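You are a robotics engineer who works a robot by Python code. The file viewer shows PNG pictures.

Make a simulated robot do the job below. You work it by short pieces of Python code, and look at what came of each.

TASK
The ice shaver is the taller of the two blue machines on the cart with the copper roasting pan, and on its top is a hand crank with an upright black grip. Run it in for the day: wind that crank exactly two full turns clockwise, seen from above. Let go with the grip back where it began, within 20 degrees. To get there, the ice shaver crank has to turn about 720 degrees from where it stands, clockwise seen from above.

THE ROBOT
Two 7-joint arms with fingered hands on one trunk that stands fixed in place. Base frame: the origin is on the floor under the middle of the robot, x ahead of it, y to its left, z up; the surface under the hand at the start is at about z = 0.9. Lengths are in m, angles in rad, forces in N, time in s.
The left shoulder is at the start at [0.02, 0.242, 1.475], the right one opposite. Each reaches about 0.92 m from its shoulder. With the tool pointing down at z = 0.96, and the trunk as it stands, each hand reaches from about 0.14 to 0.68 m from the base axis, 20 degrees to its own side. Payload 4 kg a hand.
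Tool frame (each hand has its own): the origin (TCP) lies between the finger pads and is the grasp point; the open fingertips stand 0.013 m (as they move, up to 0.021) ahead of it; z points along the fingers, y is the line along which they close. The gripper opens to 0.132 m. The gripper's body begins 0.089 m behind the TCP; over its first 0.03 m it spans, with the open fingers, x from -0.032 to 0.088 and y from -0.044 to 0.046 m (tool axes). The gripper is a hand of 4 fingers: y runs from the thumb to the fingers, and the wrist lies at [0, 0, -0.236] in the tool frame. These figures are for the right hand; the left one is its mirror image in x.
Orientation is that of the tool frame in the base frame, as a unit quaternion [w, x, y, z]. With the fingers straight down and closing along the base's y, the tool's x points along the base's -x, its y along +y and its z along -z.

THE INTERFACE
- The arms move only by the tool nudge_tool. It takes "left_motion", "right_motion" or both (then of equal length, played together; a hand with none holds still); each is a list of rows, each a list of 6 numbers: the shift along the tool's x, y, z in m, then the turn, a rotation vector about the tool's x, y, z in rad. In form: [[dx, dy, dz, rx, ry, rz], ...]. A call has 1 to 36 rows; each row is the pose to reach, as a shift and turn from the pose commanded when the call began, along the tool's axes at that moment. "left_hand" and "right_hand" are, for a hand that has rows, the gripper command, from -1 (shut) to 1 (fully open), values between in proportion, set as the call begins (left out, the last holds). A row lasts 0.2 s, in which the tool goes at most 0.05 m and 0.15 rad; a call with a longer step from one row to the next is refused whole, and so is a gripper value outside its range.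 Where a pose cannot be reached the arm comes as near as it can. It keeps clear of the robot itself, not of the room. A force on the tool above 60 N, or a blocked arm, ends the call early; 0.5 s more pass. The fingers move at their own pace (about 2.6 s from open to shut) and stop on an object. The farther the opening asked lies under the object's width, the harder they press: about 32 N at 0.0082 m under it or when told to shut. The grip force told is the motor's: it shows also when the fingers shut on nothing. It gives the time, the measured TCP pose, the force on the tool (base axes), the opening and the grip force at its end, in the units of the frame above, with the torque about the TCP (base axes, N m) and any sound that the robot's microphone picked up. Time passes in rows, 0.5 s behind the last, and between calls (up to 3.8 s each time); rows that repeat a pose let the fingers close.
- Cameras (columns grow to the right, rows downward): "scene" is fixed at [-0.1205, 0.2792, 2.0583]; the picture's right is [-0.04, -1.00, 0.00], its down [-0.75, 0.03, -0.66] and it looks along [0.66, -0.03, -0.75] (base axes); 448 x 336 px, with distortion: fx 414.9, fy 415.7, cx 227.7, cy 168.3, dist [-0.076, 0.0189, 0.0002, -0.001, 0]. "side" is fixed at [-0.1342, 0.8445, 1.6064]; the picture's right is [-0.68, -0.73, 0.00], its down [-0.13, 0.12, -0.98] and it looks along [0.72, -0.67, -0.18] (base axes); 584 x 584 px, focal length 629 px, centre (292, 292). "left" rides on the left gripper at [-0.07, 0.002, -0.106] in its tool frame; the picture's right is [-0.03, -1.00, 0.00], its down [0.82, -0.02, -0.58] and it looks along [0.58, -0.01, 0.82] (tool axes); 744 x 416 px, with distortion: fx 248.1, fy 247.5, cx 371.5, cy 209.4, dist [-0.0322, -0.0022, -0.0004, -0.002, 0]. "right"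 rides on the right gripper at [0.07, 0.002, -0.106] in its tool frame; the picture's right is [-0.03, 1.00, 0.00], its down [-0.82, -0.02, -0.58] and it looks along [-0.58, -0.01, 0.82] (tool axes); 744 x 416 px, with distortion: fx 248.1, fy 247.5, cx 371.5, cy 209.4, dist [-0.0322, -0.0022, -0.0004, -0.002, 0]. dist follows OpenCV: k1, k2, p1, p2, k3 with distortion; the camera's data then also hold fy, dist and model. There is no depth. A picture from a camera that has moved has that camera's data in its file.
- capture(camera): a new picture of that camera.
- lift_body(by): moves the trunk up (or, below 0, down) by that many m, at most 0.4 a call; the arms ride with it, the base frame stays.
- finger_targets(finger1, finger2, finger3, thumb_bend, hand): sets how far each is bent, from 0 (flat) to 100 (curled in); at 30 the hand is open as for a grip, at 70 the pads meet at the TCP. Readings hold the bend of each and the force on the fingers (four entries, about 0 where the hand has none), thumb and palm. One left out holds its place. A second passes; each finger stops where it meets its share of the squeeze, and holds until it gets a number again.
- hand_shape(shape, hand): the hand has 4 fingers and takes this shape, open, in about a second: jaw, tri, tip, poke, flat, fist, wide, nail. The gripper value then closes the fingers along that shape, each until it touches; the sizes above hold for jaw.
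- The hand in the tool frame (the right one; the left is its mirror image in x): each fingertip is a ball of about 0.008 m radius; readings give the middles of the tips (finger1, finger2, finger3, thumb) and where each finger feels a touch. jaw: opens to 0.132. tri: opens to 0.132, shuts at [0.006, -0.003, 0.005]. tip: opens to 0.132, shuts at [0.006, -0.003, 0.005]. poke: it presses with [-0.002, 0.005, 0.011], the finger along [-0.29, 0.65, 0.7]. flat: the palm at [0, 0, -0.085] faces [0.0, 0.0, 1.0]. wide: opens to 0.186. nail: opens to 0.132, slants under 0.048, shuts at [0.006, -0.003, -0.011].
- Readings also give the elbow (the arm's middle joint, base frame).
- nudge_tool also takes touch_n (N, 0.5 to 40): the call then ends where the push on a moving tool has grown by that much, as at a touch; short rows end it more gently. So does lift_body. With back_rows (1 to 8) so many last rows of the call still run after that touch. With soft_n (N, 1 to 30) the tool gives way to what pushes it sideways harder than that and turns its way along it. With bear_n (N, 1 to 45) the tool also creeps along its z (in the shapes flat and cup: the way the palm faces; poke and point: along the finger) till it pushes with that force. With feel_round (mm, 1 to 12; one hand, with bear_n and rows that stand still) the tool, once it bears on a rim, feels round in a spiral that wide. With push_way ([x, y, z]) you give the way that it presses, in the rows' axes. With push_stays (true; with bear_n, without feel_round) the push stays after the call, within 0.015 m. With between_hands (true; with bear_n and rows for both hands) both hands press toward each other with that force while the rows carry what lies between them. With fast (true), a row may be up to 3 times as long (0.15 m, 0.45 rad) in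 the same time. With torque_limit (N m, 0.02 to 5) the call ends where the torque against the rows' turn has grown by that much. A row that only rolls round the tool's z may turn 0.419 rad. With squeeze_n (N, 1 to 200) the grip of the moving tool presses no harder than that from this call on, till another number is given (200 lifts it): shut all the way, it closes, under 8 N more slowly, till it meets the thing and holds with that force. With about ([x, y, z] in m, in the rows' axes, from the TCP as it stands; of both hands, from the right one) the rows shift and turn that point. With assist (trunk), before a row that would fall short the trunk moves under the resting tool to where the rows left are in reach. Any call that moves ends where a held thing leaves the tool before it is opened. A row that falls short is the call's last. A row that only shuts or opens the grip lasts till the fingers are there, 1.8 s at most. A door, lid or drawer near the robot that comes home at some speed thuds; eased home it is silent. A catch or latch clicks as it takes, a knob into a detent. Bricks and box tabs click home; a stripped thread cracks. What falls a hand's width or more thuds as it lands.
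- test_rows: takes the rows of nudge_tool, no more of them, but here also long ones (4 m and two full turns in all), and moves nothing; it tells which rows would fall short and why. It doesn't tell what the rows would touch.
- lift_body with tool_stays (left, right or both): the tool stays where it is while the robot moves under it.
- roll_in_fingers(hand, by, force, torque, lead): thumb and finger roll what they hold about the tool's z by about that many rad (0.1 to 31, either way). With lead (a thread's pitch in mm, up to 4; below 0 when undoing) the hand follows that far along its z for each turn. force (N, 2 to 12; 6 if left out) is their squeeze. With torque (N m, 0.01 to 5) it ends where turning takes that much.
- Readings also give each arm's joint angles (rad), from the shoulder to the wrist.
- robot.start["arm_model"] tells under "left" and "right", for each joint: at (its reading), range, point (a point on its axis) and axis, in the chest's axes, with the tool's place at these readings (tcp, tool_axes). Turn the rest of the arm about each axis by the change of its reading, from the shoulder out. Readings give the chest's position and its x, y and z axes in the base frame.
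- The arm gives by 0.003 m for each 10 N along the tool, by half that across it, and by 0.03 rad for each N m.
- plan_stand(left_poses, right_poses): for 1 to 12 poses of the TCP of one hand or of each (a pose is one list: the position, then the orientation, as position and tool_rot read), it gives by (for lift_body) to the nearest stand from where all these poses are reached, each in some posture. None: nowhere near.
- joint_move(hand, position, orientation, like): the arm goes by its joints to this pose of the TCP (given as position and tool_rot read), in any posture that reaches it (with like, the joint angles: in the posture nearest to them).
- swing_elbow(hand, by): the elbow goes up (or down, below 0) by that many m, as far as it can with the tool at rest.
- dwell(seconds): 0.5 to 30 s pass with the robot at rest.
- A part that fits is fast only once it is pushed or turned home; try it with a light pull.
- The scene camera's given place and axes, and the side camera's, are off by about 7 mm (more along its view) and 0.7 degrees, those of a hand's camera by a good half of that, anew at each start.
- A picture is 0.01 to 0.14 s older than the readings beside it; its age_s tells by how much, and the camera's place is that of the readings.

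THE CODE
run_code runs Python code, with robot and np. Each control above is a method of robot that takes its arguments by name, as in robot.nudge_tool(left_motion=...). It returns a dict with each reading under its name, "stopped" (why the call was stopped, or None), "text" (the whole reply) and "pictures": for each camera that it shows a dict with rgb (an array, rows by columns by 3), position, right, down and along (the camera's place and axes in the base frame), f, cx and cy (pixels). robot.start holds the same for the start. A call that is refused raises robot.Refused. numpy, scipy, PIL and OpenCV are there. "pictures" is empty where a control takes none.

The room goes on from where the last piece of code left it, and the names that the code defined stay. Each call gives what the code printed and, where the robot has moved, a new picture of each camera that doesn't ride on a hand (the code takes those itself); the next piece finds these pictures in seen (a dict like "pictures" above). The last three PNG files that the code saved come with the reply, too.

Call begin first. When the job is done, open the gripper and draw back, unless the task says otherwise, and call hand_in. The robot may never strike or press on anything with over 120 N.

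Request:
begin()

```text
The code runs in /workdir/runs/start0.
clock: 0.0
left_position: [0.3046, 0.3601, 1.6432]
left_tool_rot: [0.001, 0.0, 1.0, 0.0]
left_force: [-0.1, 0.6, 0.2]
left_torque: [-0.04, 0.0, 0.01]
left_opening: 0.1321
left_grip_force: 0.1
left_shape: jaw
left_bend: [30.0, 30.0, 30.0, 30.0]
left_finger forces: [0.1, 0.0, 0.0, 0.0, 0.1, 0.1]
left_fingertips: [[-0.0179, 0.0749, 0.0047], [0.0184, 0.074, 0.0056], [0.0177, -0.0741, 0.0049], [-0.0184, -0.0741, 0.005]]
left_joint angles: [0.066, 2.386, 0.531, 1.637, -0.639, 1.932, -1.114]
left_elbow: [0.0282, 0.4777, 1.744]
right_position: [0.3977, 0.0373, 1.5903]
right_tool_rot: [0.0, 0.0, 1.0, 0.0]
right_force: [-1.3, 0.1, 0.8]
right_torque: [-0.02, 0.01, 0.01]
right_opening: 0.1319
right_grip_force: 0.0
right_shape: jaw
right_bend: [30.0, 30.0, 30.0, 30.0]
right_finger forces: [0.0, 0.0, 0.0, 0.0, 0.1, 0.0]
right_fingertips: [[0.0184, 0.0744, 0.0051], [-0.0181, 0.0745, 0.005], [-0.0183, -0.0735, 0.0051], [0.0182, -0.074, 0.0057]]
right_joint angles: [2.154, 0.077, -1.297, 1.25, 2.073, -2.011, -0.201]
right_elbow: [0.3129, -0.2389, 1.6787]
trunk travel left (down, up): [-0.7, 0.055]
chest position: [0.0011, 0.0002, 1.4729]
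chest axes: [[1.0, 0.0, -0.0016], [0.0, 1.0, 0.0], [0.0016, 0.0, 1.0]]
at 0 s; pictures: scene, side
```

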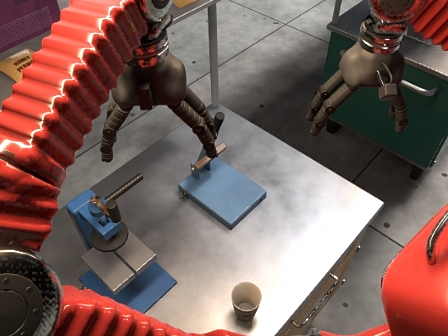

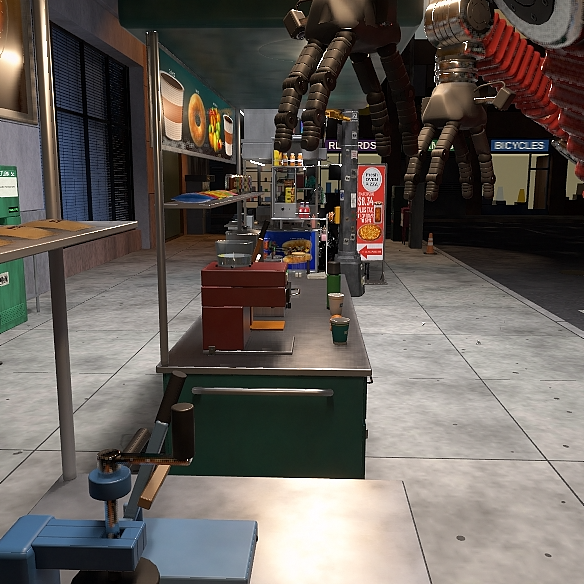

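```python
from PIL import Image
import numpy as np, json
print({k:(v if k not in('pictures','text') else None) for k,v in robot.start.items()})
P={}
for c in ['left','right','scene','side']:
    r=robot.capture(camera=c)
    p=r['pictures'][c]
    P[c]=p
    print(c,{k:v for k,v in p.items() if k!='rgb'})
Image.fromarray(P['left']['rgb']).resize((1488,832),Image.LANCZOS).save('l.png')
Image.fromarray(P['right']['rgb']).resize((1488,832),Image.LANCZOS).save('r.png')
Image.fromarray(P['scene']['rgb']).resize((448*3,336*3),Image.LANCZOS).save('s.png')
```

```text
{'stopped': None, 'text': None, 'clock': 0.0, 'left_position': [0.3046, 0.3601, 1.6432], 'left_tool_rot': [0.001, 0.0, 1.0, 0.0], 'left_force': [-0.1, 0.6, 0.2], 'left_torque': [-0.04, 0.0, 0.01], 'left_opening': 0.1321, 'left_grip_force': 0.1, 'left_shape': 'jaw', 'left_bend': [30.0, 30.0, 30.0, 30.0], 'left_finger forces': [0.1, 0.0, 0.0, 0.0, 0.1, 0.1], 'left_fingertips': [[-0.0179, 0.0749, 0.0047], [0.0184, 0.074, 0.0056], [0.0177, -0.0741, 0.0049], [-0.0184, -0.0741, 0.005]], 'left_joint angles': [0.066, 2.386, 0.531, 1.637, -0.639, 1.932, -1.114], 'left_elbow': [0.0282, 0.4777, 1.744], 'right_position': [0.3977, 0.0373, 1.5903], 'right_tool_rot': [0.0, 0.0, 1.0, 0.0], 'right_force': [-1.3, 0.1, 0.8], 'right_torque': [-0.02, 0.01, 0.01], 'right_opening': 0.1319, 'right_grip_force': 0.0, 'right_shape': 'jaw', 'right_bend': [30.0, 30.0, 30.0, 30.0], 'right_finger forces': [0.0, 0.0, 0.0, 0.0, 0.1, 0.0], 'right_fingertips': [[0.0184, 0.0744, 0.0051], [-0.0181, 0.0745, 0.005], [-0.0183, -0.0735, 0.0051], [0.0182, -0.074, 0.0057]], 'right_joint angles': [2.154, 0.077, -1.297, 1.25, 2.073, -2.011, -0.201], 'right_elbow': [0.3129, -0.2389, 1.6787], 'trunk travel left (down, up)': [-0.7, 0.055], 'chest position': [0.0011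, 0.0002, 1.4729], 'chest axes': [[1.0, 0.0, -0.0016], [0.0, 1.0, 0.0], [0.0016, 0.0, 1.0]], 'pictures': None, 'arm_model': {'left': {'at': [0.06545, 2.38587, 0.53041, 1.6366, -0.63879, 1.9319, -1.11422], 'range': [[-1.15192, 2.96706], [-0.40143, 2.56563], [-2.56563, 2.56563], [0.03491, 2.51327], [-2.86234, 2.86234], [-2.00713, 2.00713], [-3.00197, 3.00197]], 'point': [[0.0191, 0.1704, 0.0015], [0.0191, 0.2423, 0.0015], [0.014, 0.3151, 0.0786], [0.028, 0.4735, 0.2707], [0.1158, 0.4508, 0.3309], [0.3021, 0.3592, 0.4096], [0.3022, 0.3592, 0.3546]], 'axis': [[0.0, -1.0, 0.0], [0.9978, 0.0, 0.066], [0.0481, -0.6858, -0.7262], [0.5438, 0.6278, -0.5569], [-0.8392, 0.4124, -0.3545], [0.4408, 0.8976, 0.0007], [-0.0016, 0.0, 1.0]], 'slides': [False, False, False, False, False, False, False], 'tcp': [0.3025, 0.3592, 0.1733], 'tool_axes': [[-1.0, 0.0, -0.0016], [0.0, 1.0, 0.0], [0.0016, 0.0, -1.0]]}, 'right': {'at': [2.15374, 0.07732, -1.2973, 1.24948, 2.07345, -2.01079, -0.20159], 'range': [[-1.15192, 2.96706], [-0.40143, 2.56563], [-2.56563, 2.56563], [0.03491, 2.51327], [-2.86234, 2.86234], [-2.00713, 2.00713], [-3.00197, 3.00197]], 'point': [[0.0191, -0.1705, 0.0015], [0.0191, -0.2425, 0.0015], [0.1074, -0.2507, 0.0598], [0.3106, -0.2402, 0.204], [0.3547, -0.1592, 0.262], [0.3947, 0.0375, 0.3566], [0.3948, 0.0375, 0.3016]], 'axis': [[0.0, -1.0, 0.0], [0.551, 0.0, -0.8345], [0.832, -0.0773, 0.5494], [-0.548, -0.2694, 0.7919], [0.1804, 0.8864, 0.4263], [0.9798, -0.2001, 0.0016], [0.0016, 0.0, -1.0]], 'slides': [False, False, False, False, False, False, False], 'tcp': [0.3951, 0.0375, 0.1203], 'tool_axes': [[-1.0, 0.0, -0.0016], [0.0, 1.0, 0.0], [0.0016, 0.0, -1.0]]}}}
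left {'position': array([0.3743, 0.3607, 1.7523]), 'right': array([ 2.650e-02, -9.997e-01,  1.000e-04]), 'down': array([-0.8155, -0.0215,  0.5783]), 'along': array([-0.5781, -0.0153, -0.8159]), 'f': 248.1, 'cx': 371.5, 'cy': 209.4, 'fy': 247.5, 'dist': array([-0.0322, -0.0022, -0.0004, -0.002 ,  0.    ]), 'model': 'radial', 'age_s': 0.104}
right {'position': array([0.3282, 0.0408, 1.6976]), 'right': array([2.630e-02, 9.997e-01, 1.000e-04]), 'down': array([ 0.8156, -0.0216,  0.5783]), 'along': array([ 0.5781, -0.0152, -0.8158]), 'f': 248.1, 'cx': 371.5, 'cy': 209.4, 'fy': 247.5, 'dist': array([-0.0322, -0.0022, -0.0004, -0.002 ,  0.    ]), 'model': 'radial', 'age_s': 0.131}
scene {'position': array([-0.1205,  0.2792,  2.0583]), 'right': array([-0.043 , -0.9991,  0.    ]), 'down': array([-0.749 ,  0.0322, -0.6618]), 'along': array([ 0.6612, -0.0284, -0.7497]), 'f': 414.9, 'cx': 227.7, 'cy': 168.3, 'fy': 415.7, 'dist': array([-0.076 ,  0.0189,  0.0002, -0.001 ,  0.    ]), 'model': 'radial', 'age_s': 0.132}
side {'position': array([-0.1342,  0.8445,  1.6064]), 'right': array([-0.6789, -0.7342,  0.    ]), 'down': array([-0.1301,  0.1203, -0.9842]), 'along': array([ 0.7226, -0.6681, -0.1772]), 'f': 629.2, 'cx': 292.0, 'cy': 292.0, 'age_s': 0.105}
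at 0 s; pictures: l.png, r.png, s.png
```

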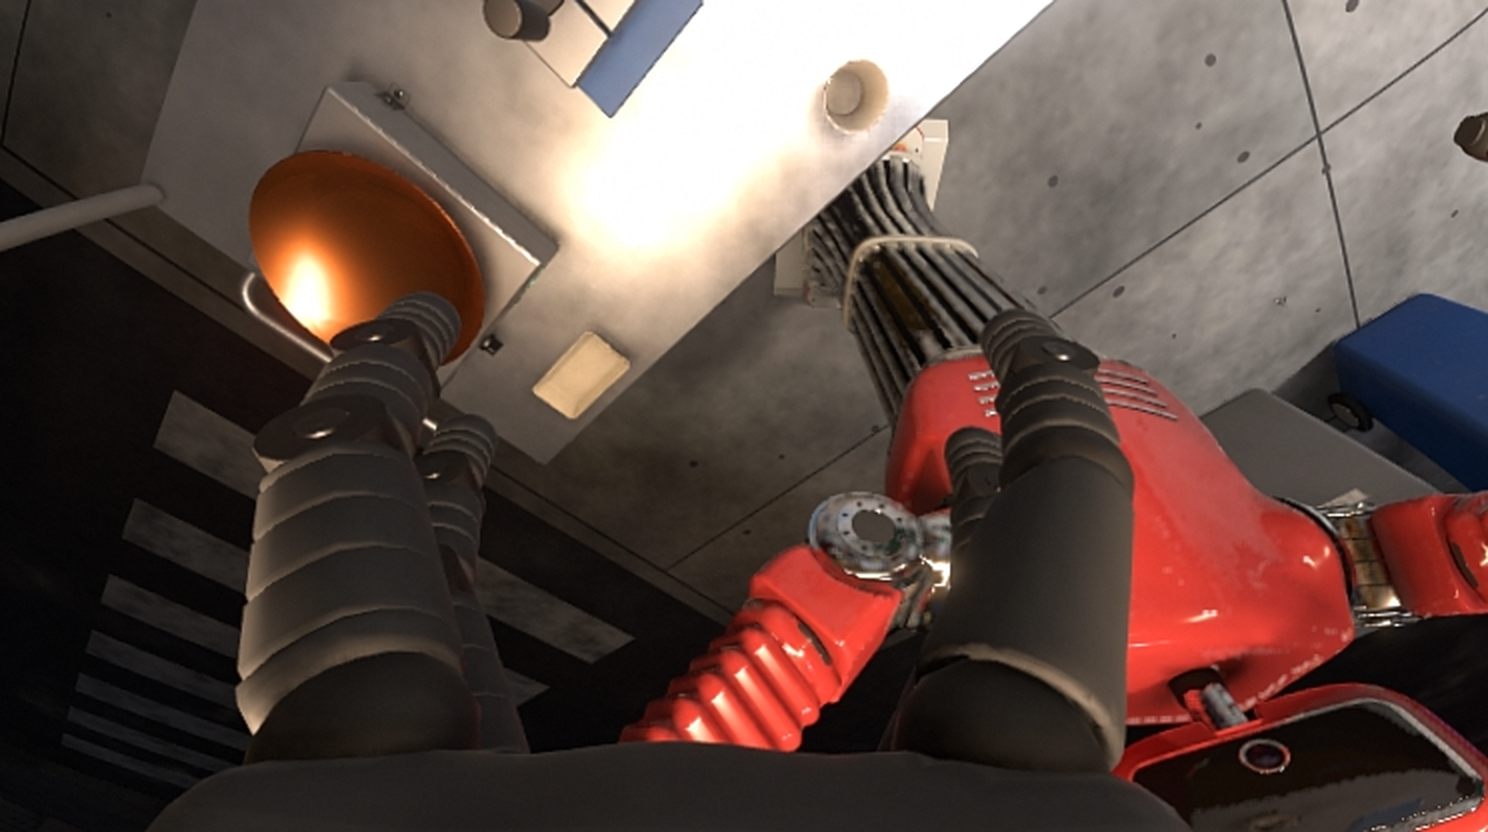

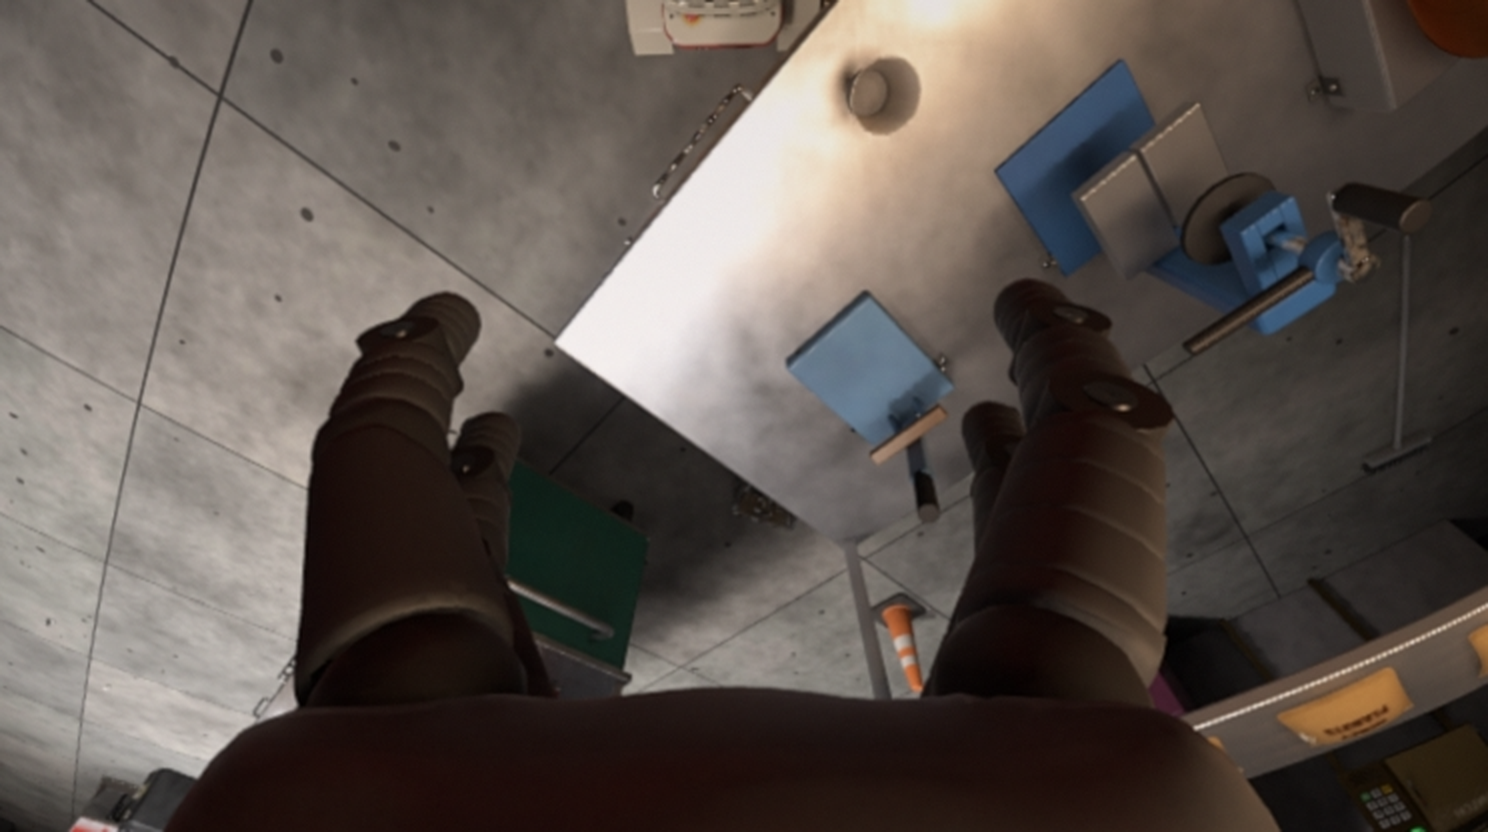

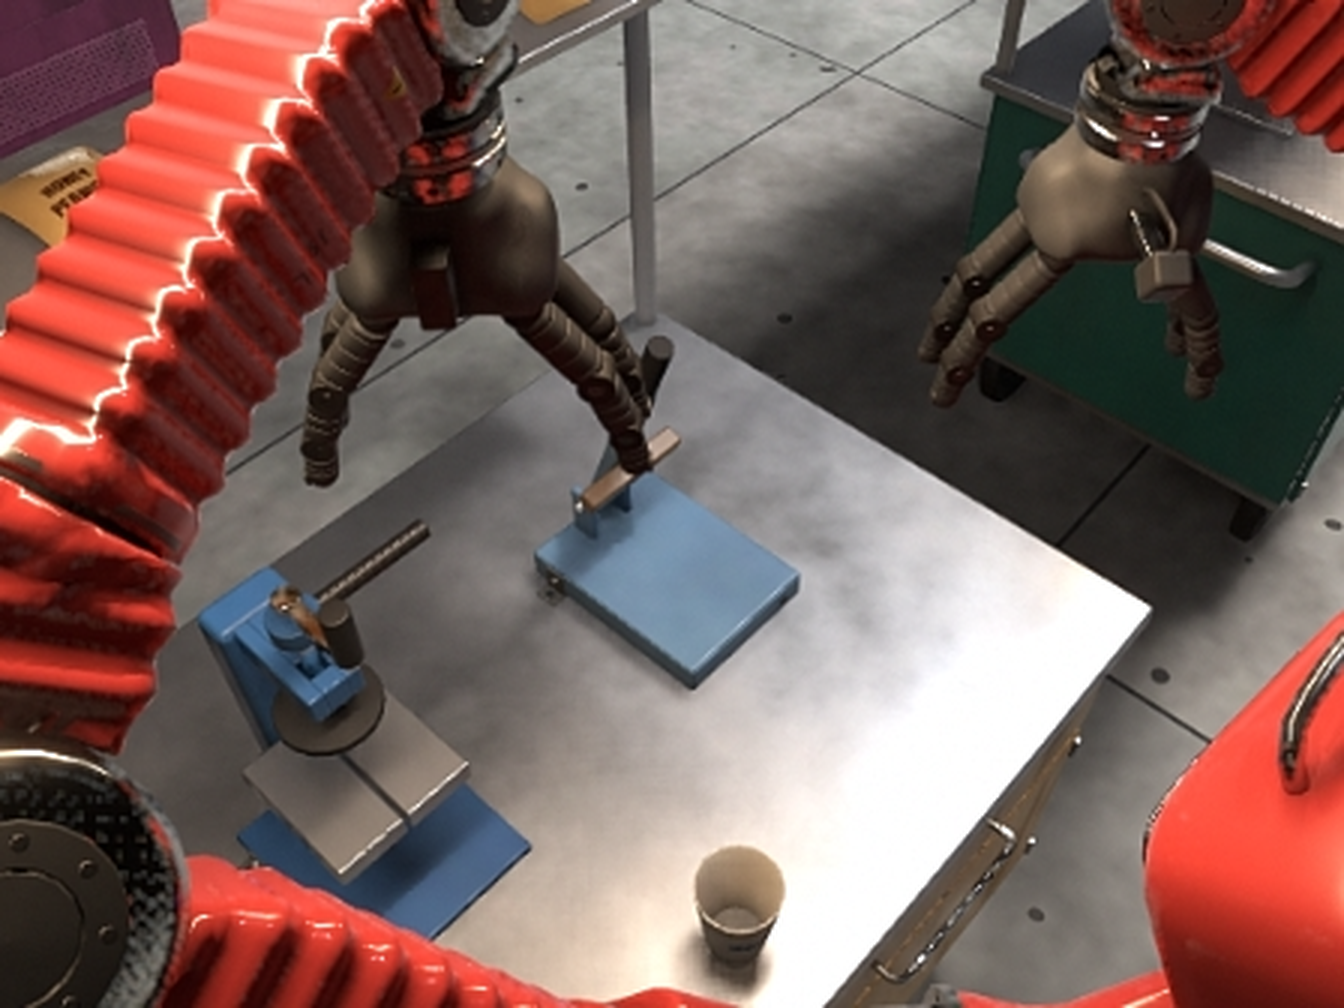

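```python
import cv2
from scipy.spatial.transform import Rotation as Rot
def Kd(p):
    K=np.array([[p['f'],0,p['cx']],[0,p.get('fy',p['f']),p['cy']],[0,0,1.]])
    d=np.array(p.get('dist',np.zeros(5)),float)
    return K,d
def Rc(p): return np.array([p['right'],p['down'],p['along']],float)
def ray(p,u,v):
    K,d=Kd(p)
    x=cv2.undistortPointsIter(np.array([[[u,v]]],float),K,d,None,None,(3,50,1e-9))[0,0]
    w=Rc(p).T@np.array([x[0],x[1],1.]); return np.array(p['position'],float),w/np.linalg.norm(w)
def proj(p,X):
    K,d=Kd(p); X=np.atleast_2d(X).astype(float)
    c=(X-np.array(p['position']))@Rc(p).T
    return cv2.projectPoints(c,np.zeros(3),np.zeros(3),K,d)[0][:,0]
def tri(obs):
    A=np.zeros((3,3));b=np.zeros(3)
    for p,u,v in obs:
        o,w=ray(p,u,v);M=np.eye(3)-np.outer(w,w);A+=M;b+=M@o
    X=np.linalg.solve(A,b)
    return X,[np.round(proj(p,X)[0]-[u,v],1) for p,u,v in obs]
def onz(p,u,v,z):
    o,w=ray(p,u,v);return o+w*(z-o[2])/w[2]
def crop(p,box,s,name,gam=1.0,grid=20):
    from PIL import ImageDraw
    a=p['rgb']
    if gam!=1: a=(255*(a/255.)**gam).astype(np.uint8)
    im=Image.fromarray(a).crop(box); im=im.resize((im.width*s,im.height*s),Image.BICUBIC)
    d=ImageDraw.Draw(im)
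    if grid:
      for x in range((box[0]//grid+1)*grid,box[2],grid):
        X=(x-box[0]+.5)*s; d.line([(X,0),(X,8)],fill=(0,255,0)); d.text((X+2,8),str(x),fill=(0,255,0))
      for y in range((box[1]//grid+1)*grid,box[3],grid):
        Y=(y-box[1]+.5)*s; d.line([(0,Y),(8,Y)],fill=(0,255,0)); d.text((10,Y-4),str(y),fill=(0,255,0))
    im.save(name); return im
crop(P['scene'],(50,150,190,320),6,'a.png',0.7)
crop(P['side'],(0,360,280,584),4,'b.png',0.7)
crop(P['right'],(560,40,740,200),6,'c.png',0.7)
```

```text
at 0 s; pictures: a.png, b.png, c.png
```

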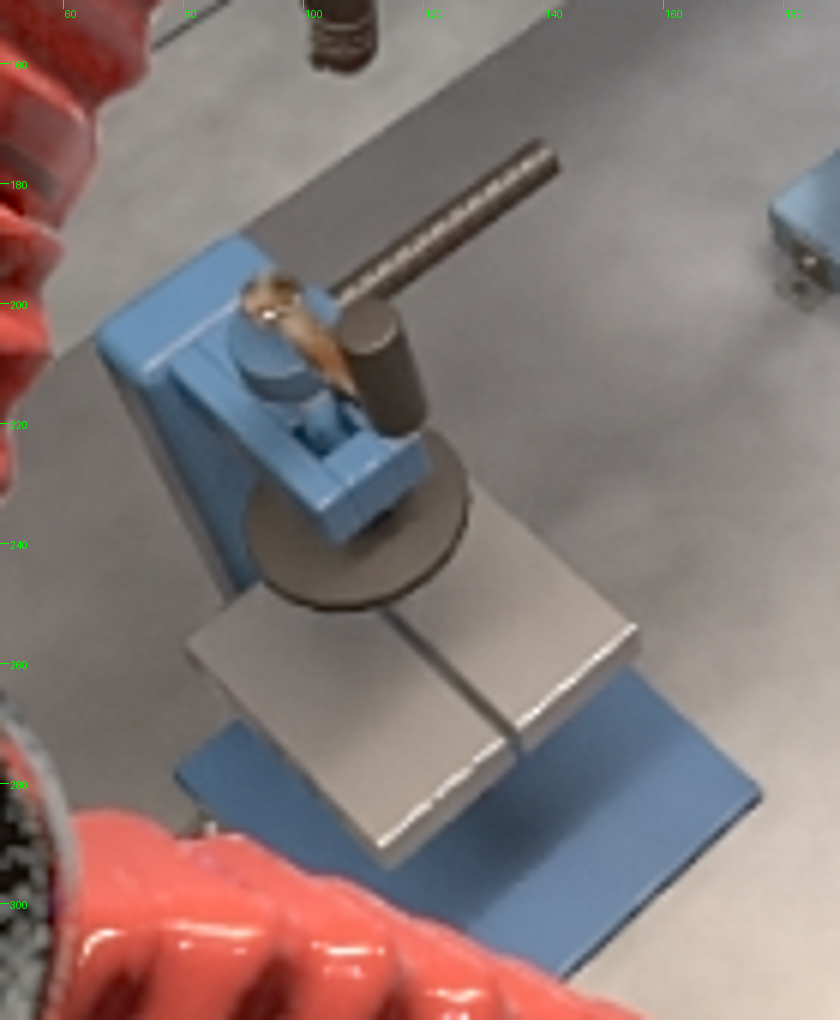

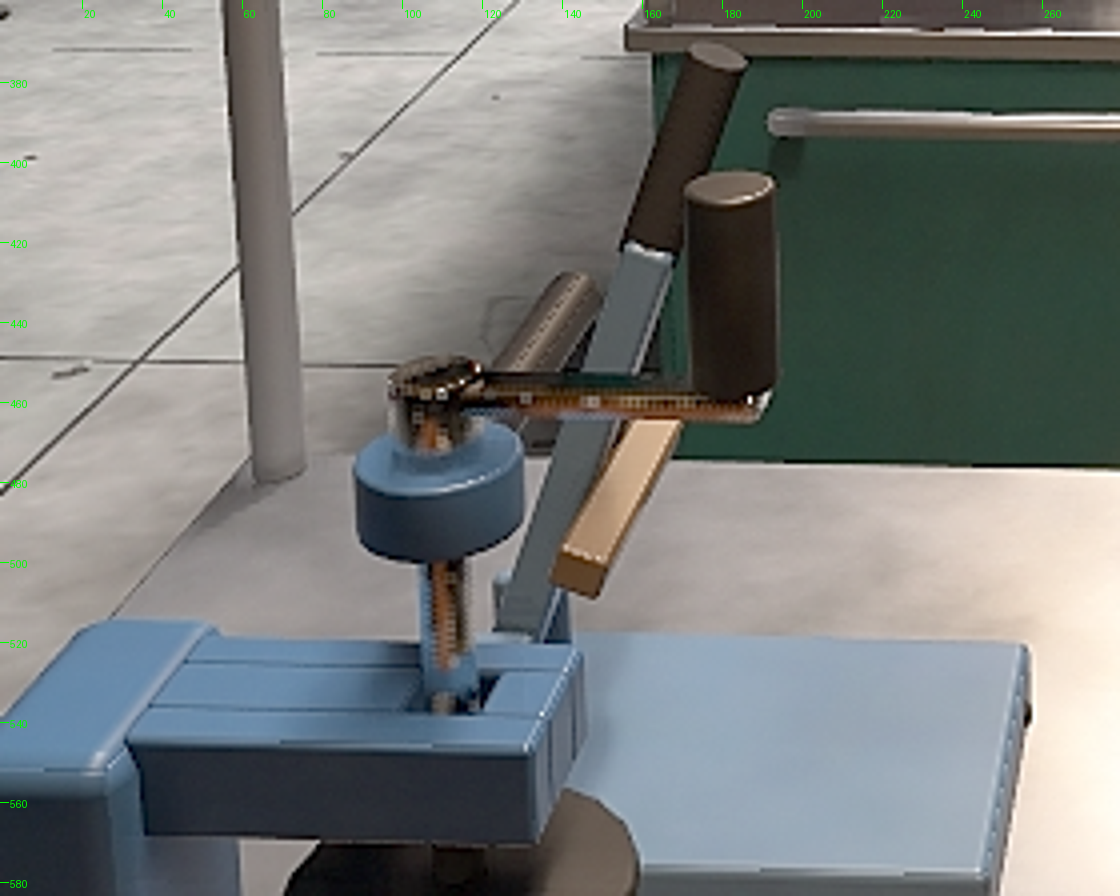

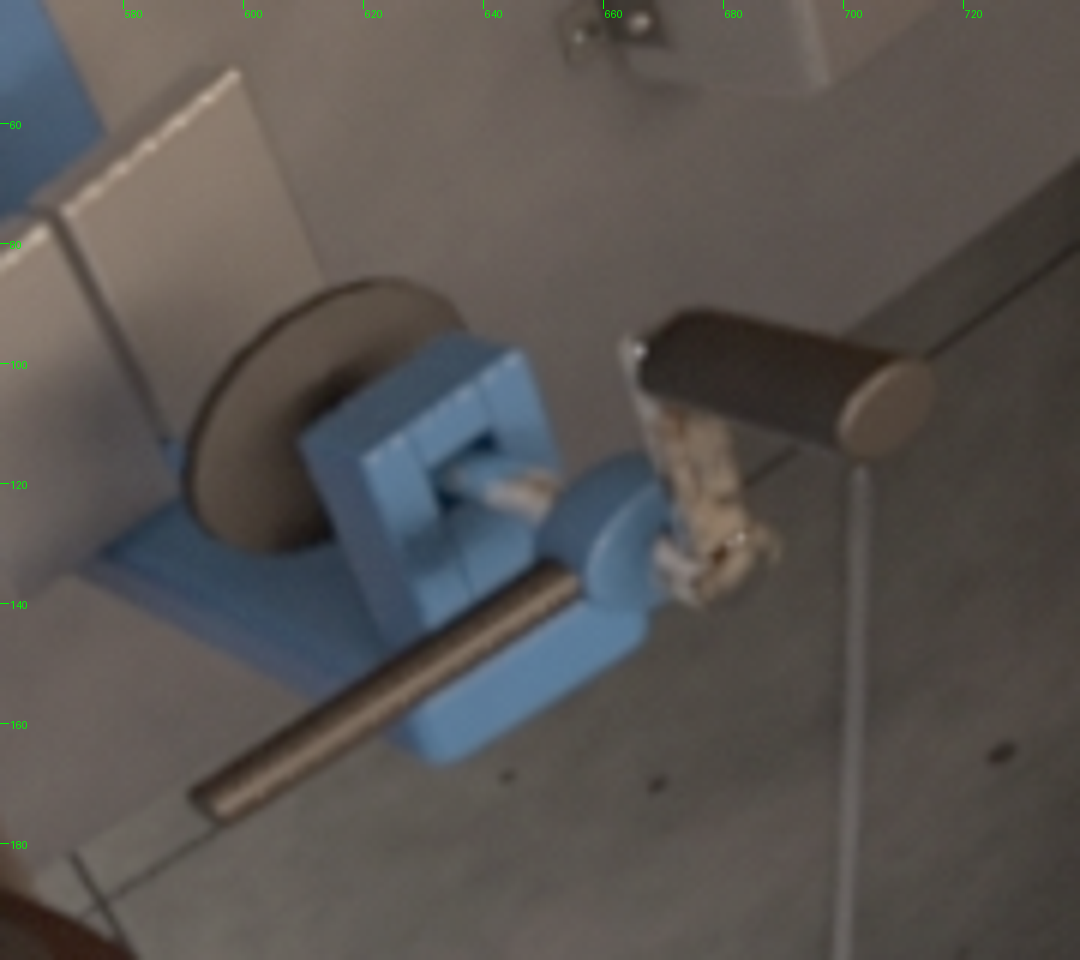

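```python
S,D,Rr,L=P['scene'],P['side'],P['right'],P['left']
print('griptop',tri([(S,111.2,204),(D,182,406.5),(Rr,707.5,107.8),(L,251.5,8)]))
print('griptop',tri([(S,111.2,204),(D,182,406.5),(Rr,707.5,107.8)]))
print('hubtop',tri([(S,94.8,198.7),(D,108.5,453.5),(Rr,682.5,133.2)]))
print('bar end',tri([(S,140.5,175),(D,144,431),(Rr,594,174)]))
print('grip bottom',tri([(S,115,217),(D,183,456),(Rr,673,98)]))
print('base corner',tri([(S,176,282),(Rr,498,86)]))
print('other grip top',tri([(S,219,116),(D,179,374),(Rr,464,256)]))
print('cup top',tri([(S,246,294),(L,428,47),(Rr,441.5,47.5)]))
print('post base',tri([(S,214,106),(D,69,477),(Rr,425,271)]))
```

```text
griptop (array([0.40266553, 0.50268126, 1.36915333]), [array([-1.9, -1.2]), array([1.5, 2.6]), array([ 2.7, -0.5]), array([ 3.9, -1.1])])
griptop (array([0.40373558, 0.50060611, 1.36839766]), [array([-0.8, -1.5]), array([2.6, 2.5]), array([0.6, 0.1])])
hubtop (array([0.45989148, 0.55763845, 1.31440802]), [array([-0.9, -1. ]), array([3.2, 2.7]), array([0.6, 0.8])])
bar end (array([0.55126466, 0.46512512, 1.28493055]), [array([ 0. , -0.7]), array([2.1, 2.8]), array([1.4, 1. ])])
grip bottom (array([0.40481   , 0.50234123, 1.31468086]), [array([-0., -0.]), array([1.2, 1.2]), array([0.8, 0.9])])
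base corner (array([0.45482799, 0.41210472, 0.89696551]), [array([-0.4, -0.5]), array([-0.4, -0.5])])
other grip top (array([0.78669413, 0.26355213, 1.26275416]), [array([ 0.6, -1. ]), array([0.8, 1.9]), array([1.2, 0.3])])
cup top (array([0.35632471, 0.21047647, 0.99888228]), [array([-0.5,  1.2]), array([1.4, 0.3]), array([0.8, 1.6])])
post base (array([1.27041405, 0.27752906, 0.89482014]), [array([ 0.3, -0.6]), array([0.6, 1. ]), array([ 0.4, -0. ])])
at 0 s; pictures: none, as the robot has not moved
```

```python
crop(P['side'],(0,150,200,350),5,'b.png',0.7)
crop(P['scene'],(0,0,260,130),4,'a.png',0.7)
crop(P['right'],(540,250,744,416),5,'c.png',0.6)
def qR(q): return Rot.from_quat([q[1],q[2],q[3],q[0]])
def Rq(R): 
    q=R.as_quat(); return [float(q[3]),float(q[0]),float(q[1]),float(q[2])]
Rdown=qR([0,0,1,0])
def yawR(deg): return Rot.from_euler('z',deg,degrees=True)*Rdown
def rows_from(p0,R0,poses):
    out=[]
    for p,R in poses:
        out.append([float(v) for v in np.r_[R0.inv().apply(np.array(p)-p0),(R0.inv()*R).as_rotvec()]])
    return out
p0=np.array(robot.start['left_position']);R0=qR(robot.start['left_tool_rot'])
H=np.array([0.460,0.558]);G=np.array([0.404,0.501]);rad=np.linalg.norm(G-H);a0=np.arctan2(*(G-H)[::-1])
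print(rad,np.degrees(a0))
for yaw in [0,45,90,-45,-90]:
    poses=[([*G,1.5],yawR(yaw)),([*G,1.345],yawR(yaw))]
    for a in np.linspace(0,2*np.pi,13)[1:]:
        poses.append(([*(H+rad*np.array([np.cos(a0-a),np.sin(a0-a)])),1.345],yawR(yaw)))
    try:
        r=robot.test_rows(left_motion=rows_from(p0,R0,poses)); print(yaw,r['text'])
    except Exception as e: print(yaw,e)
```

```text
0.07990619500389194 -134.4929709390852
0 every row is in reach
left fingertips at the last pose, as now bent (base frame): [[0.421, 0.574, 1.342], [0.385, 0.574, 1.342], [0.385, 0.426, 1.342], [0.421, 0.426, 1.342]]
45 every row is in reach
left fingertips at the last pose, as now bent (base frame): [[0.363, 0.565, 1.342], [0.338, 0.54, 1.342], [0.442, 0.435, 1.342], [0.468, 0.461, 1.342]]
90 every row is in reach
left fingertips at the last pose, as now bent (base frame): [[0.329, 0.518, 1.342], [0.329, 0.482, 1.342], [0.477, 0.482, 1.342], [0.477, 0.518, 1.342]]
-45 every row is in reach
left fingertips at the last pose, as now bent (base frame): [[0.468, 0.54, 1.342], [0.442, 0.565, 1.342], [0.338, 0.461, 1.342], [0.363, 0.435, 1.342]]
-90 left hand would fall short: row 5, 6, 7, 8, 9, 10 (row 5: joint 7 at its end (1 is at the shoulder); short by 0.038 m and 0.0 rad; another posture of the arm reaches the last pose; with assist the robot looks for a place from which the rows are in reach)
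left fingertips at the last pose, as now bent (base frame): [[0.477, 0.482, 1.342], [0.477, 0.518, 1.342], [0.329, 0.518, 1.342], [0.329, 0.482, 1.342]]
at 0 s; pictures: scene, side, b.png, a.png, c.png
```

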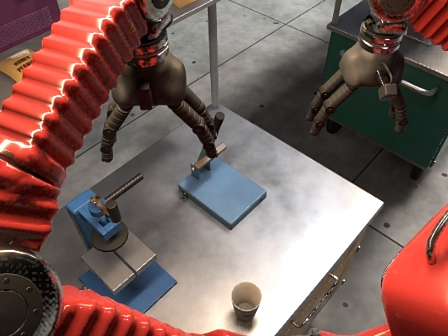

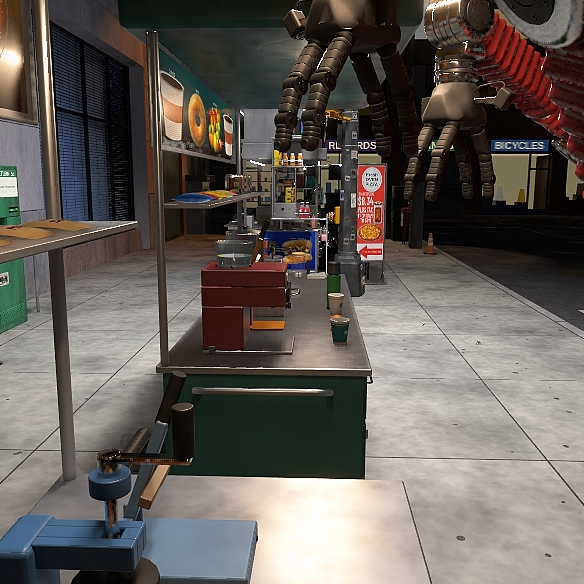

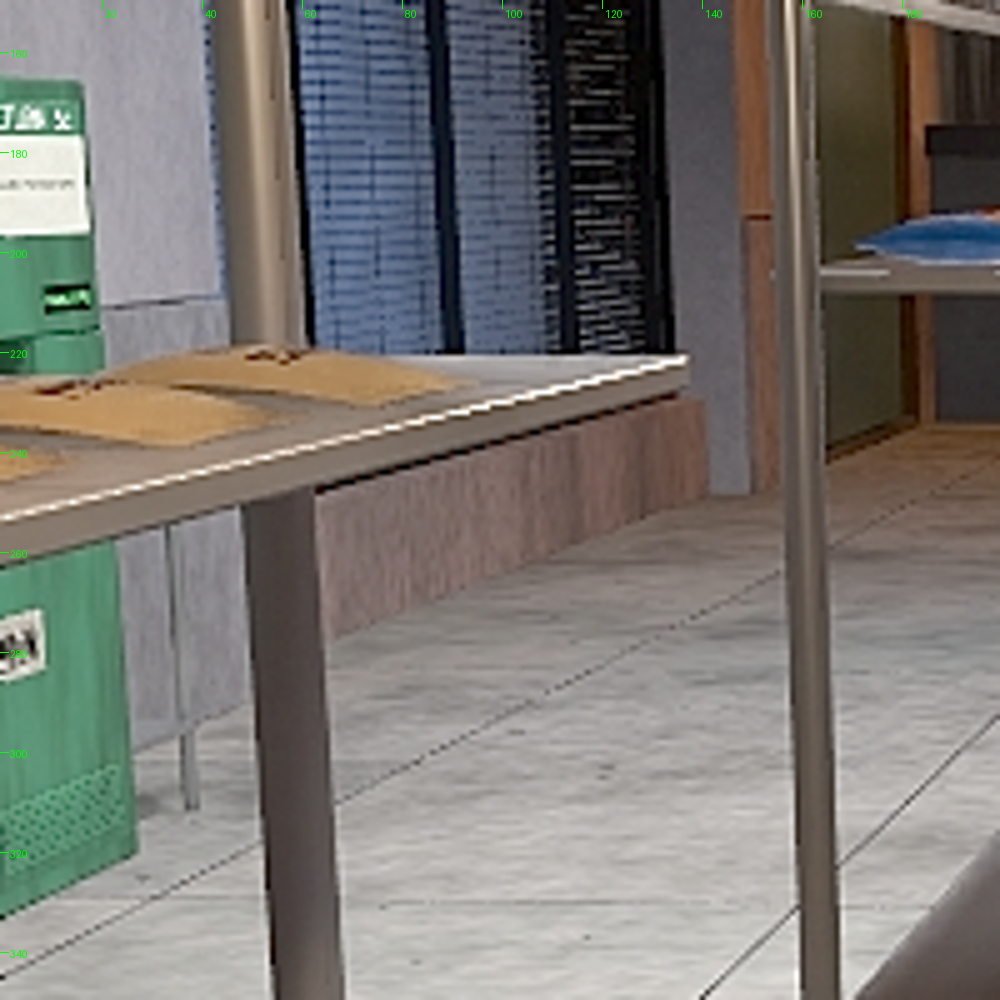

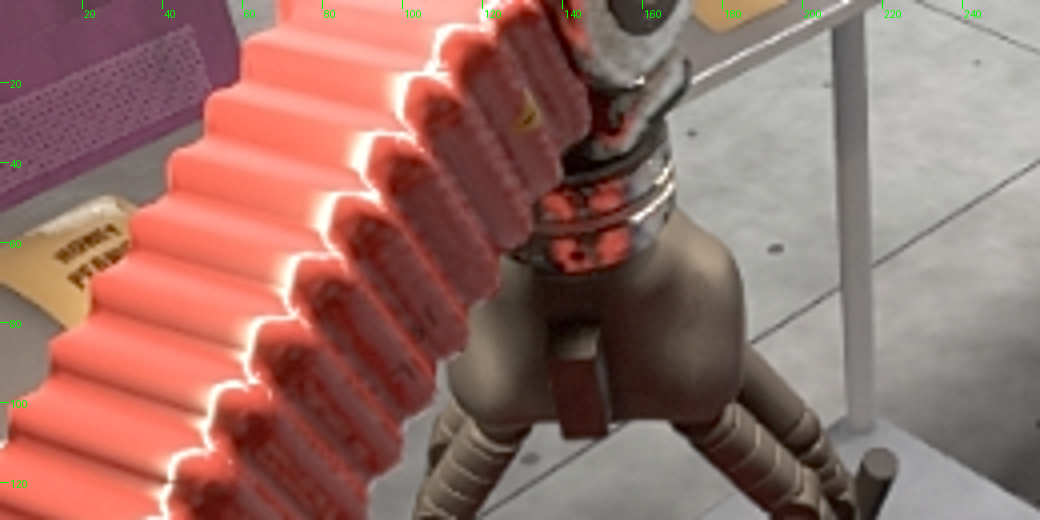

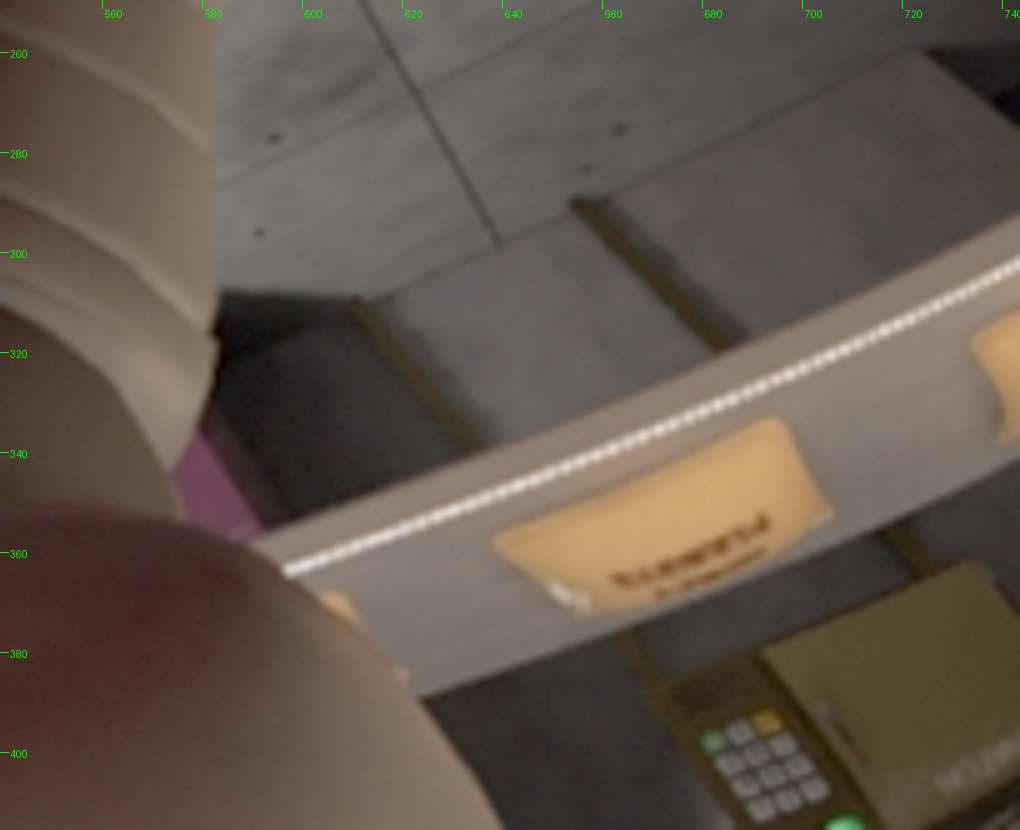

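```python
def plane(p,a,b):
    o,w1=ray(p,*a);_,w2=ray(p,*b);n=np.cross(w1,w2);n/=np.linalg.norm(n);return n,n@o
pl=[plane(D,(0,253),(136,221)),plane(Rr,(597,363),(743,302)),plane(S,(172,19),(213,0.5))]
for i,j in[(0,1),(0,2),(1,2)]:
    d=np.cross(pl[i][0],pl[j][0]);d/=np.linalg.norm(d)
    out=[]
    for x in [0.5,0.7,1.0]:
        out.append(np.linalg.solve(np.array([pl[i][0],pl[j][0],[1,0,0]]),[pl[i][1],pl[j][1],x]).round(3))
    print(d.round(3),out)
```

```text
[ 0.683 -0.731  0.008] [array([0.5  , 0.626, 1.539]), array([0.7  , 0.412, 1.541]), array([1.   , 0.091, 1.545])]
[-0.643  0.765 -0.021] [array([0.5  , 0.829, 1.505]), array([0.7  , 0.591, 1.511]), array([1.   , 0.234, 1.521])]
[ 0.636 -0.771  0.027] [array([0.5  , 0.868, 1.488]), array([0.7  , 0.626, 1.496]), array([1.   , 0.262, 1.509])]
at 0 s; pictures: none, as the robot has not moved
```

```python
st={'p':p0.copy(),'R':R0,'last':robot.start}
def show(r,keys=('clock','left_position','left_tool_rot','left_force','left_torque','left_opening','left_grip_force','left_joint angles','left_elbow')):
    print('stopped',r['stopped'],{k:r.get(k) for k in keys})
def go(p,R=None,step=0.03,rstep=0.12,**kw):
    p=np.array(p,float);R=st['R'] if R is None else R
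    rv=(st['R'].inv()*R).as_rotvec()
    n=int(max(1,np.ceil(np.linalg.norm(p-st['p'])/step),np.ceil(np.linalg.norm(rv)/rstep)))
    poses=[(st['p']+(p-st['p'])*t,st['R']*Rot.from_rotvec(rv*t)) for t in np.arange(1,n+1)/n]
    r=robot.nudge_tool(left_motion=rows_from(st['p'],st['R'],poses),**kw)
    if r['stopped']:
        st['p']=np.array(r['left_position']);st['R']=qR(r['left_tool_rot'])
    else: st['p']=p;st['R']=R
    st['last']=r
    show(r);return r
def cap(c='left'): return robot.capture(camera=c)['pictures'][c]
def save(p,name,s=2,gam=0.8):
    a=(255*(p['rgb']/255.)**gam).astype(np.uint8)
    im=Image.fromarray(a);im.resize((im.width*s,im.height*s),Image.BICUBIC).save(name)
r=go([0.43,0.50,1.52],yawR(0),touch_n=10)
print(r['text'])
V={}
V[0]=cap();save(V[0],'a.png')
```

```text
stopped None {'clock': 10.1, 'left_position': [0.4287, 0.4993, 1.5227], 'left_tool_rot': [0.0, 0.0, 1.0, 0.0], 'left_force': [-0.5, 0.4, -0.5], 'left_torque': [0.03, 0.03, -0.02], 'left_opening': 0.1321, 'left_grip_force': 0.2, 'left_joint angles': [-0.269, 2.244, 0.415, 1.396, -0.941, 1.735, -1.456], 'left_elbow': [0.1131, 0.51, 1.69]}
clock: 10.1
left_position: [0.4287, 0.4993, 1.5227]
left_tool_rot: [0.0, 0.0, 1.0, 0.0]
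left_force: [-0.5, 0.4, -0.5]
left_torque: [0.03, 0.03, -0.02]
left_opening: 0.1321
left_grip_force: 0.2
left_shape: jaw
left_bend: [30.0, 30.0, 30.0, 30.0]
left_finger forces: [0.1, 0.0, 0.0, 0.1, 0.0, 0.0]
left_fingertips: [[-0.0179, 0.0749, 0.0047], [0.0184, 0.074, 0.0056], [0.0177, -0.0741, 0.0049], [-0.0184, -0.0741, 0.005]]
left_joint angles: [-0.269, 2.244, 0.415, 1.396, -0.941, 1.735, -1.456]
left_elbow: [0.1131, 0.51, 1.69]
right_position: [0.3979, 0.0372, 1.5898]
right_tool_rot: [-0.001, 0.0, 1.0, 0.0]
right_force: [0.4, -0.3, 0.4]
right_torque: [-0.01, -0.01, -0.02]
right_opening: 0.1319
right_grip_force: 0.1
right_shape: jaw
right_bend: [30.0, 30.0, 30.0, 30.0]
right_finger forces: [0.1, 0.1, 0.0, 0.1, 0.0, 0.0]
right_fingertips: [[0.0184, 0.0744, 0.0051], [-0.0181, 0.0745, 0.005], [-0.0183, -0.0735, 0.0051], [0.0182, -0.074, 0.0057]]
right_joint angles: [2.152, 0.077, -1.297, 1.25, 2.073, -2.011, -0.201]
right_elbow: [0.3112, -0.2394, 1.6757]
left joints allow a turn about the tool's z of: [1.571, -4.712]
trunk travel left (down, up): [-0.7, 0.055]
chest position: [0.0012, -0.0, 1.4729]
chest axes: [[1.0, 0.0, -0.0016], [0.0, 1.0, 0.0001], [0.0016, -0.0001, 1.0]]
at 10 s; pictures: scene, side, a.png
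```

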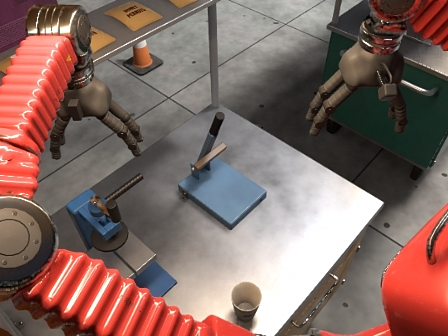

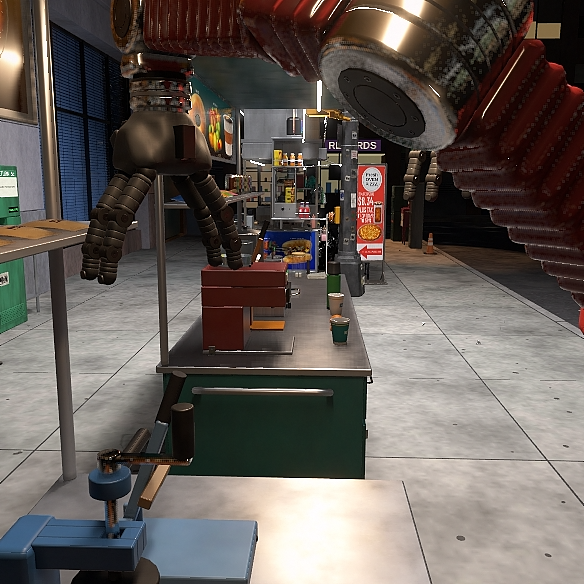

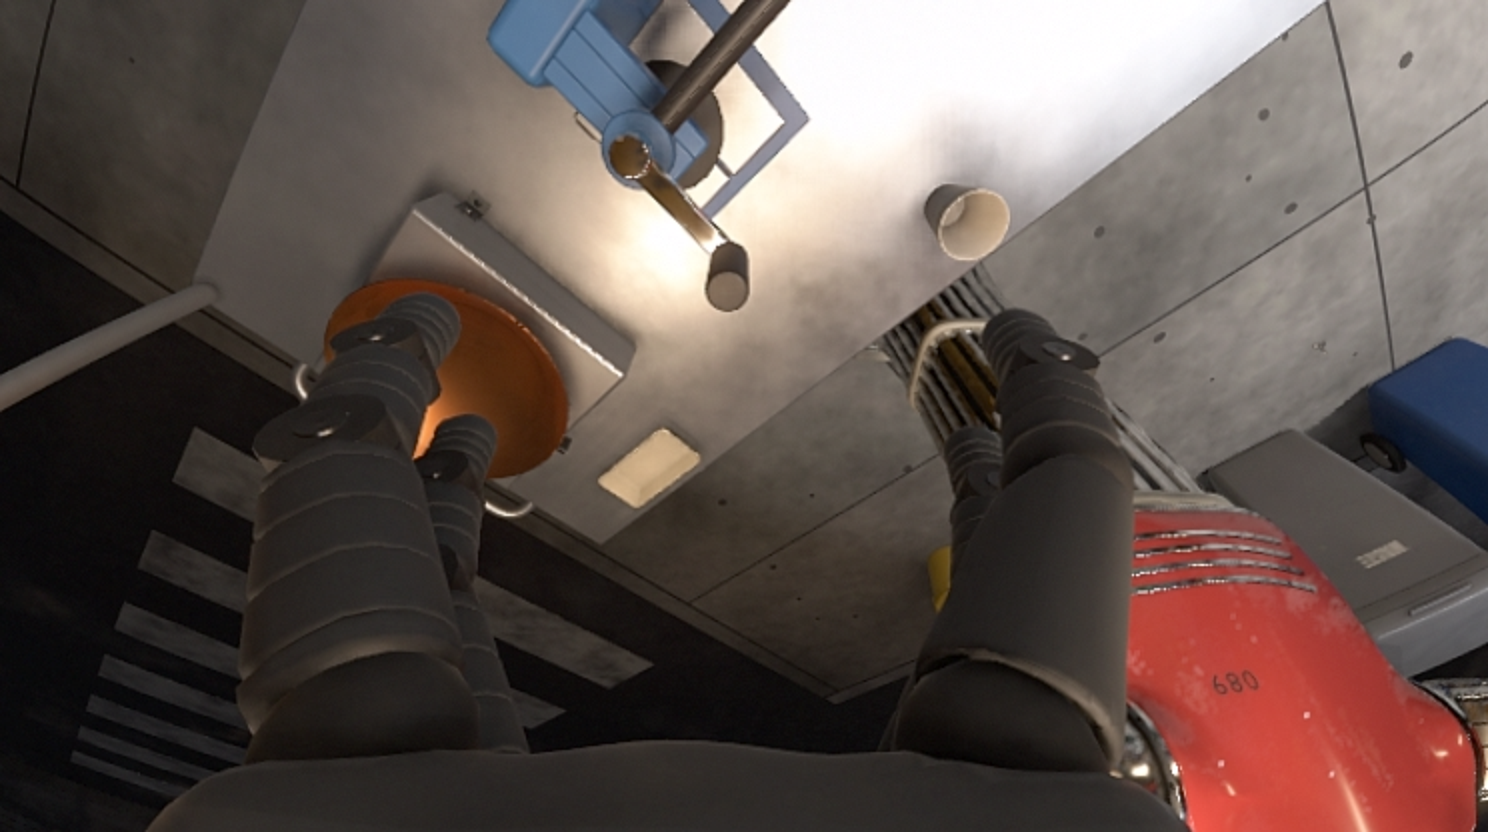

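```python
def sync(r=None):
    r=r or st['last']; st['p']=np.array(r['left_position']);st['R']=qR(r['left_tool_rot'])
st['p']=np.array(r['left_position'])
go([0.44,0.52,1.43],yawR(0)); V[1]=cap(); save(V[1],'a.png')
go([0.44,0.54,1.43],yawR(90)); V[2]=cap(); save(V[2],'b.png')
go([0.415,0.52,1.43],yawR(179)); V[3]=cap(); save(V[3],'c.png')
for i in V: print(i,proj(V[i],[[0.460,0.558,1.314],[0.404,0.501,1.369]]).round(1).tolist(),V[i]['position'])
```

```text
stopped None {'clock': 11.4, 'left_position': [0.4413, 0.5207, 1.4276], 'left_tool_rot': [0.0, 0.0, 1.0, 0.0], 'left_force': [-0.5, 0.4, 0.1], 'left_torque': [-0.01, 0.0, -0.03], 'left_opening': 0.1321, 'left_grip_force': 0.0, 'left_joint angles': [-0.328, 2.135, 0.344, 1.51, -1.038, 1.567, -1.443], 'left_elbow': [0.1108, 0.5356, 1.6516]}
stopped None {'clock': 14.5, 'left_position': [0.4399, 0.5412, 1.4286], 'left_tool_rot': [0.002, 0.709, -0.705, 0.0], 'left_force': [-1.0, -0.9, 0.1], 'left_torque': [0.02, -0.01, 0.02], 'left_opening': 0.1321, 'left_grip_force': 0.1, 'left_joint angles': [-0.279, 2.281, 0.096, 1.452, -0.857, 1.442, -0.026], 'left_elbow': [0.1137, 0.5062, 1.6901]}
stopped None {'clock': 17.6, 'left_position': [0.4158, 0.5198, 1.4297], 'left_tool_rot': [0.001, 1.0, -0.009, -0.001], 'left_force': [-0.8, 0.5, -0.1], 'left_torque': [0.0, 0.02, 0.0], 'left_opening': 0.1321, 'left_grip_force': 0.0, 'left_joint angles': [-0.162, 2.337, -0.026, 1.593, -0.805, 1.375, 1.552], 'left_elbow': [0.0877, 0.4966, 1.7097]}
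0 [[320.5, 77.5], [369.2, 142.9]] [0.5005 0.5012 1.6306]
1 [[327.9, 104.8], [395.3, 197.1]] [0.5092 0.5225 1.5349]
2 [[395.8, 109.3], [325.6, 198.3]] [0.4377 0.6099 1.5358]
3 [[409.9, 175.4], [345.5, 138.9]] [0.3454 0.5183 1.5369]
at 18 s; pictures: scene, side, a.png, b.png, c.png
```

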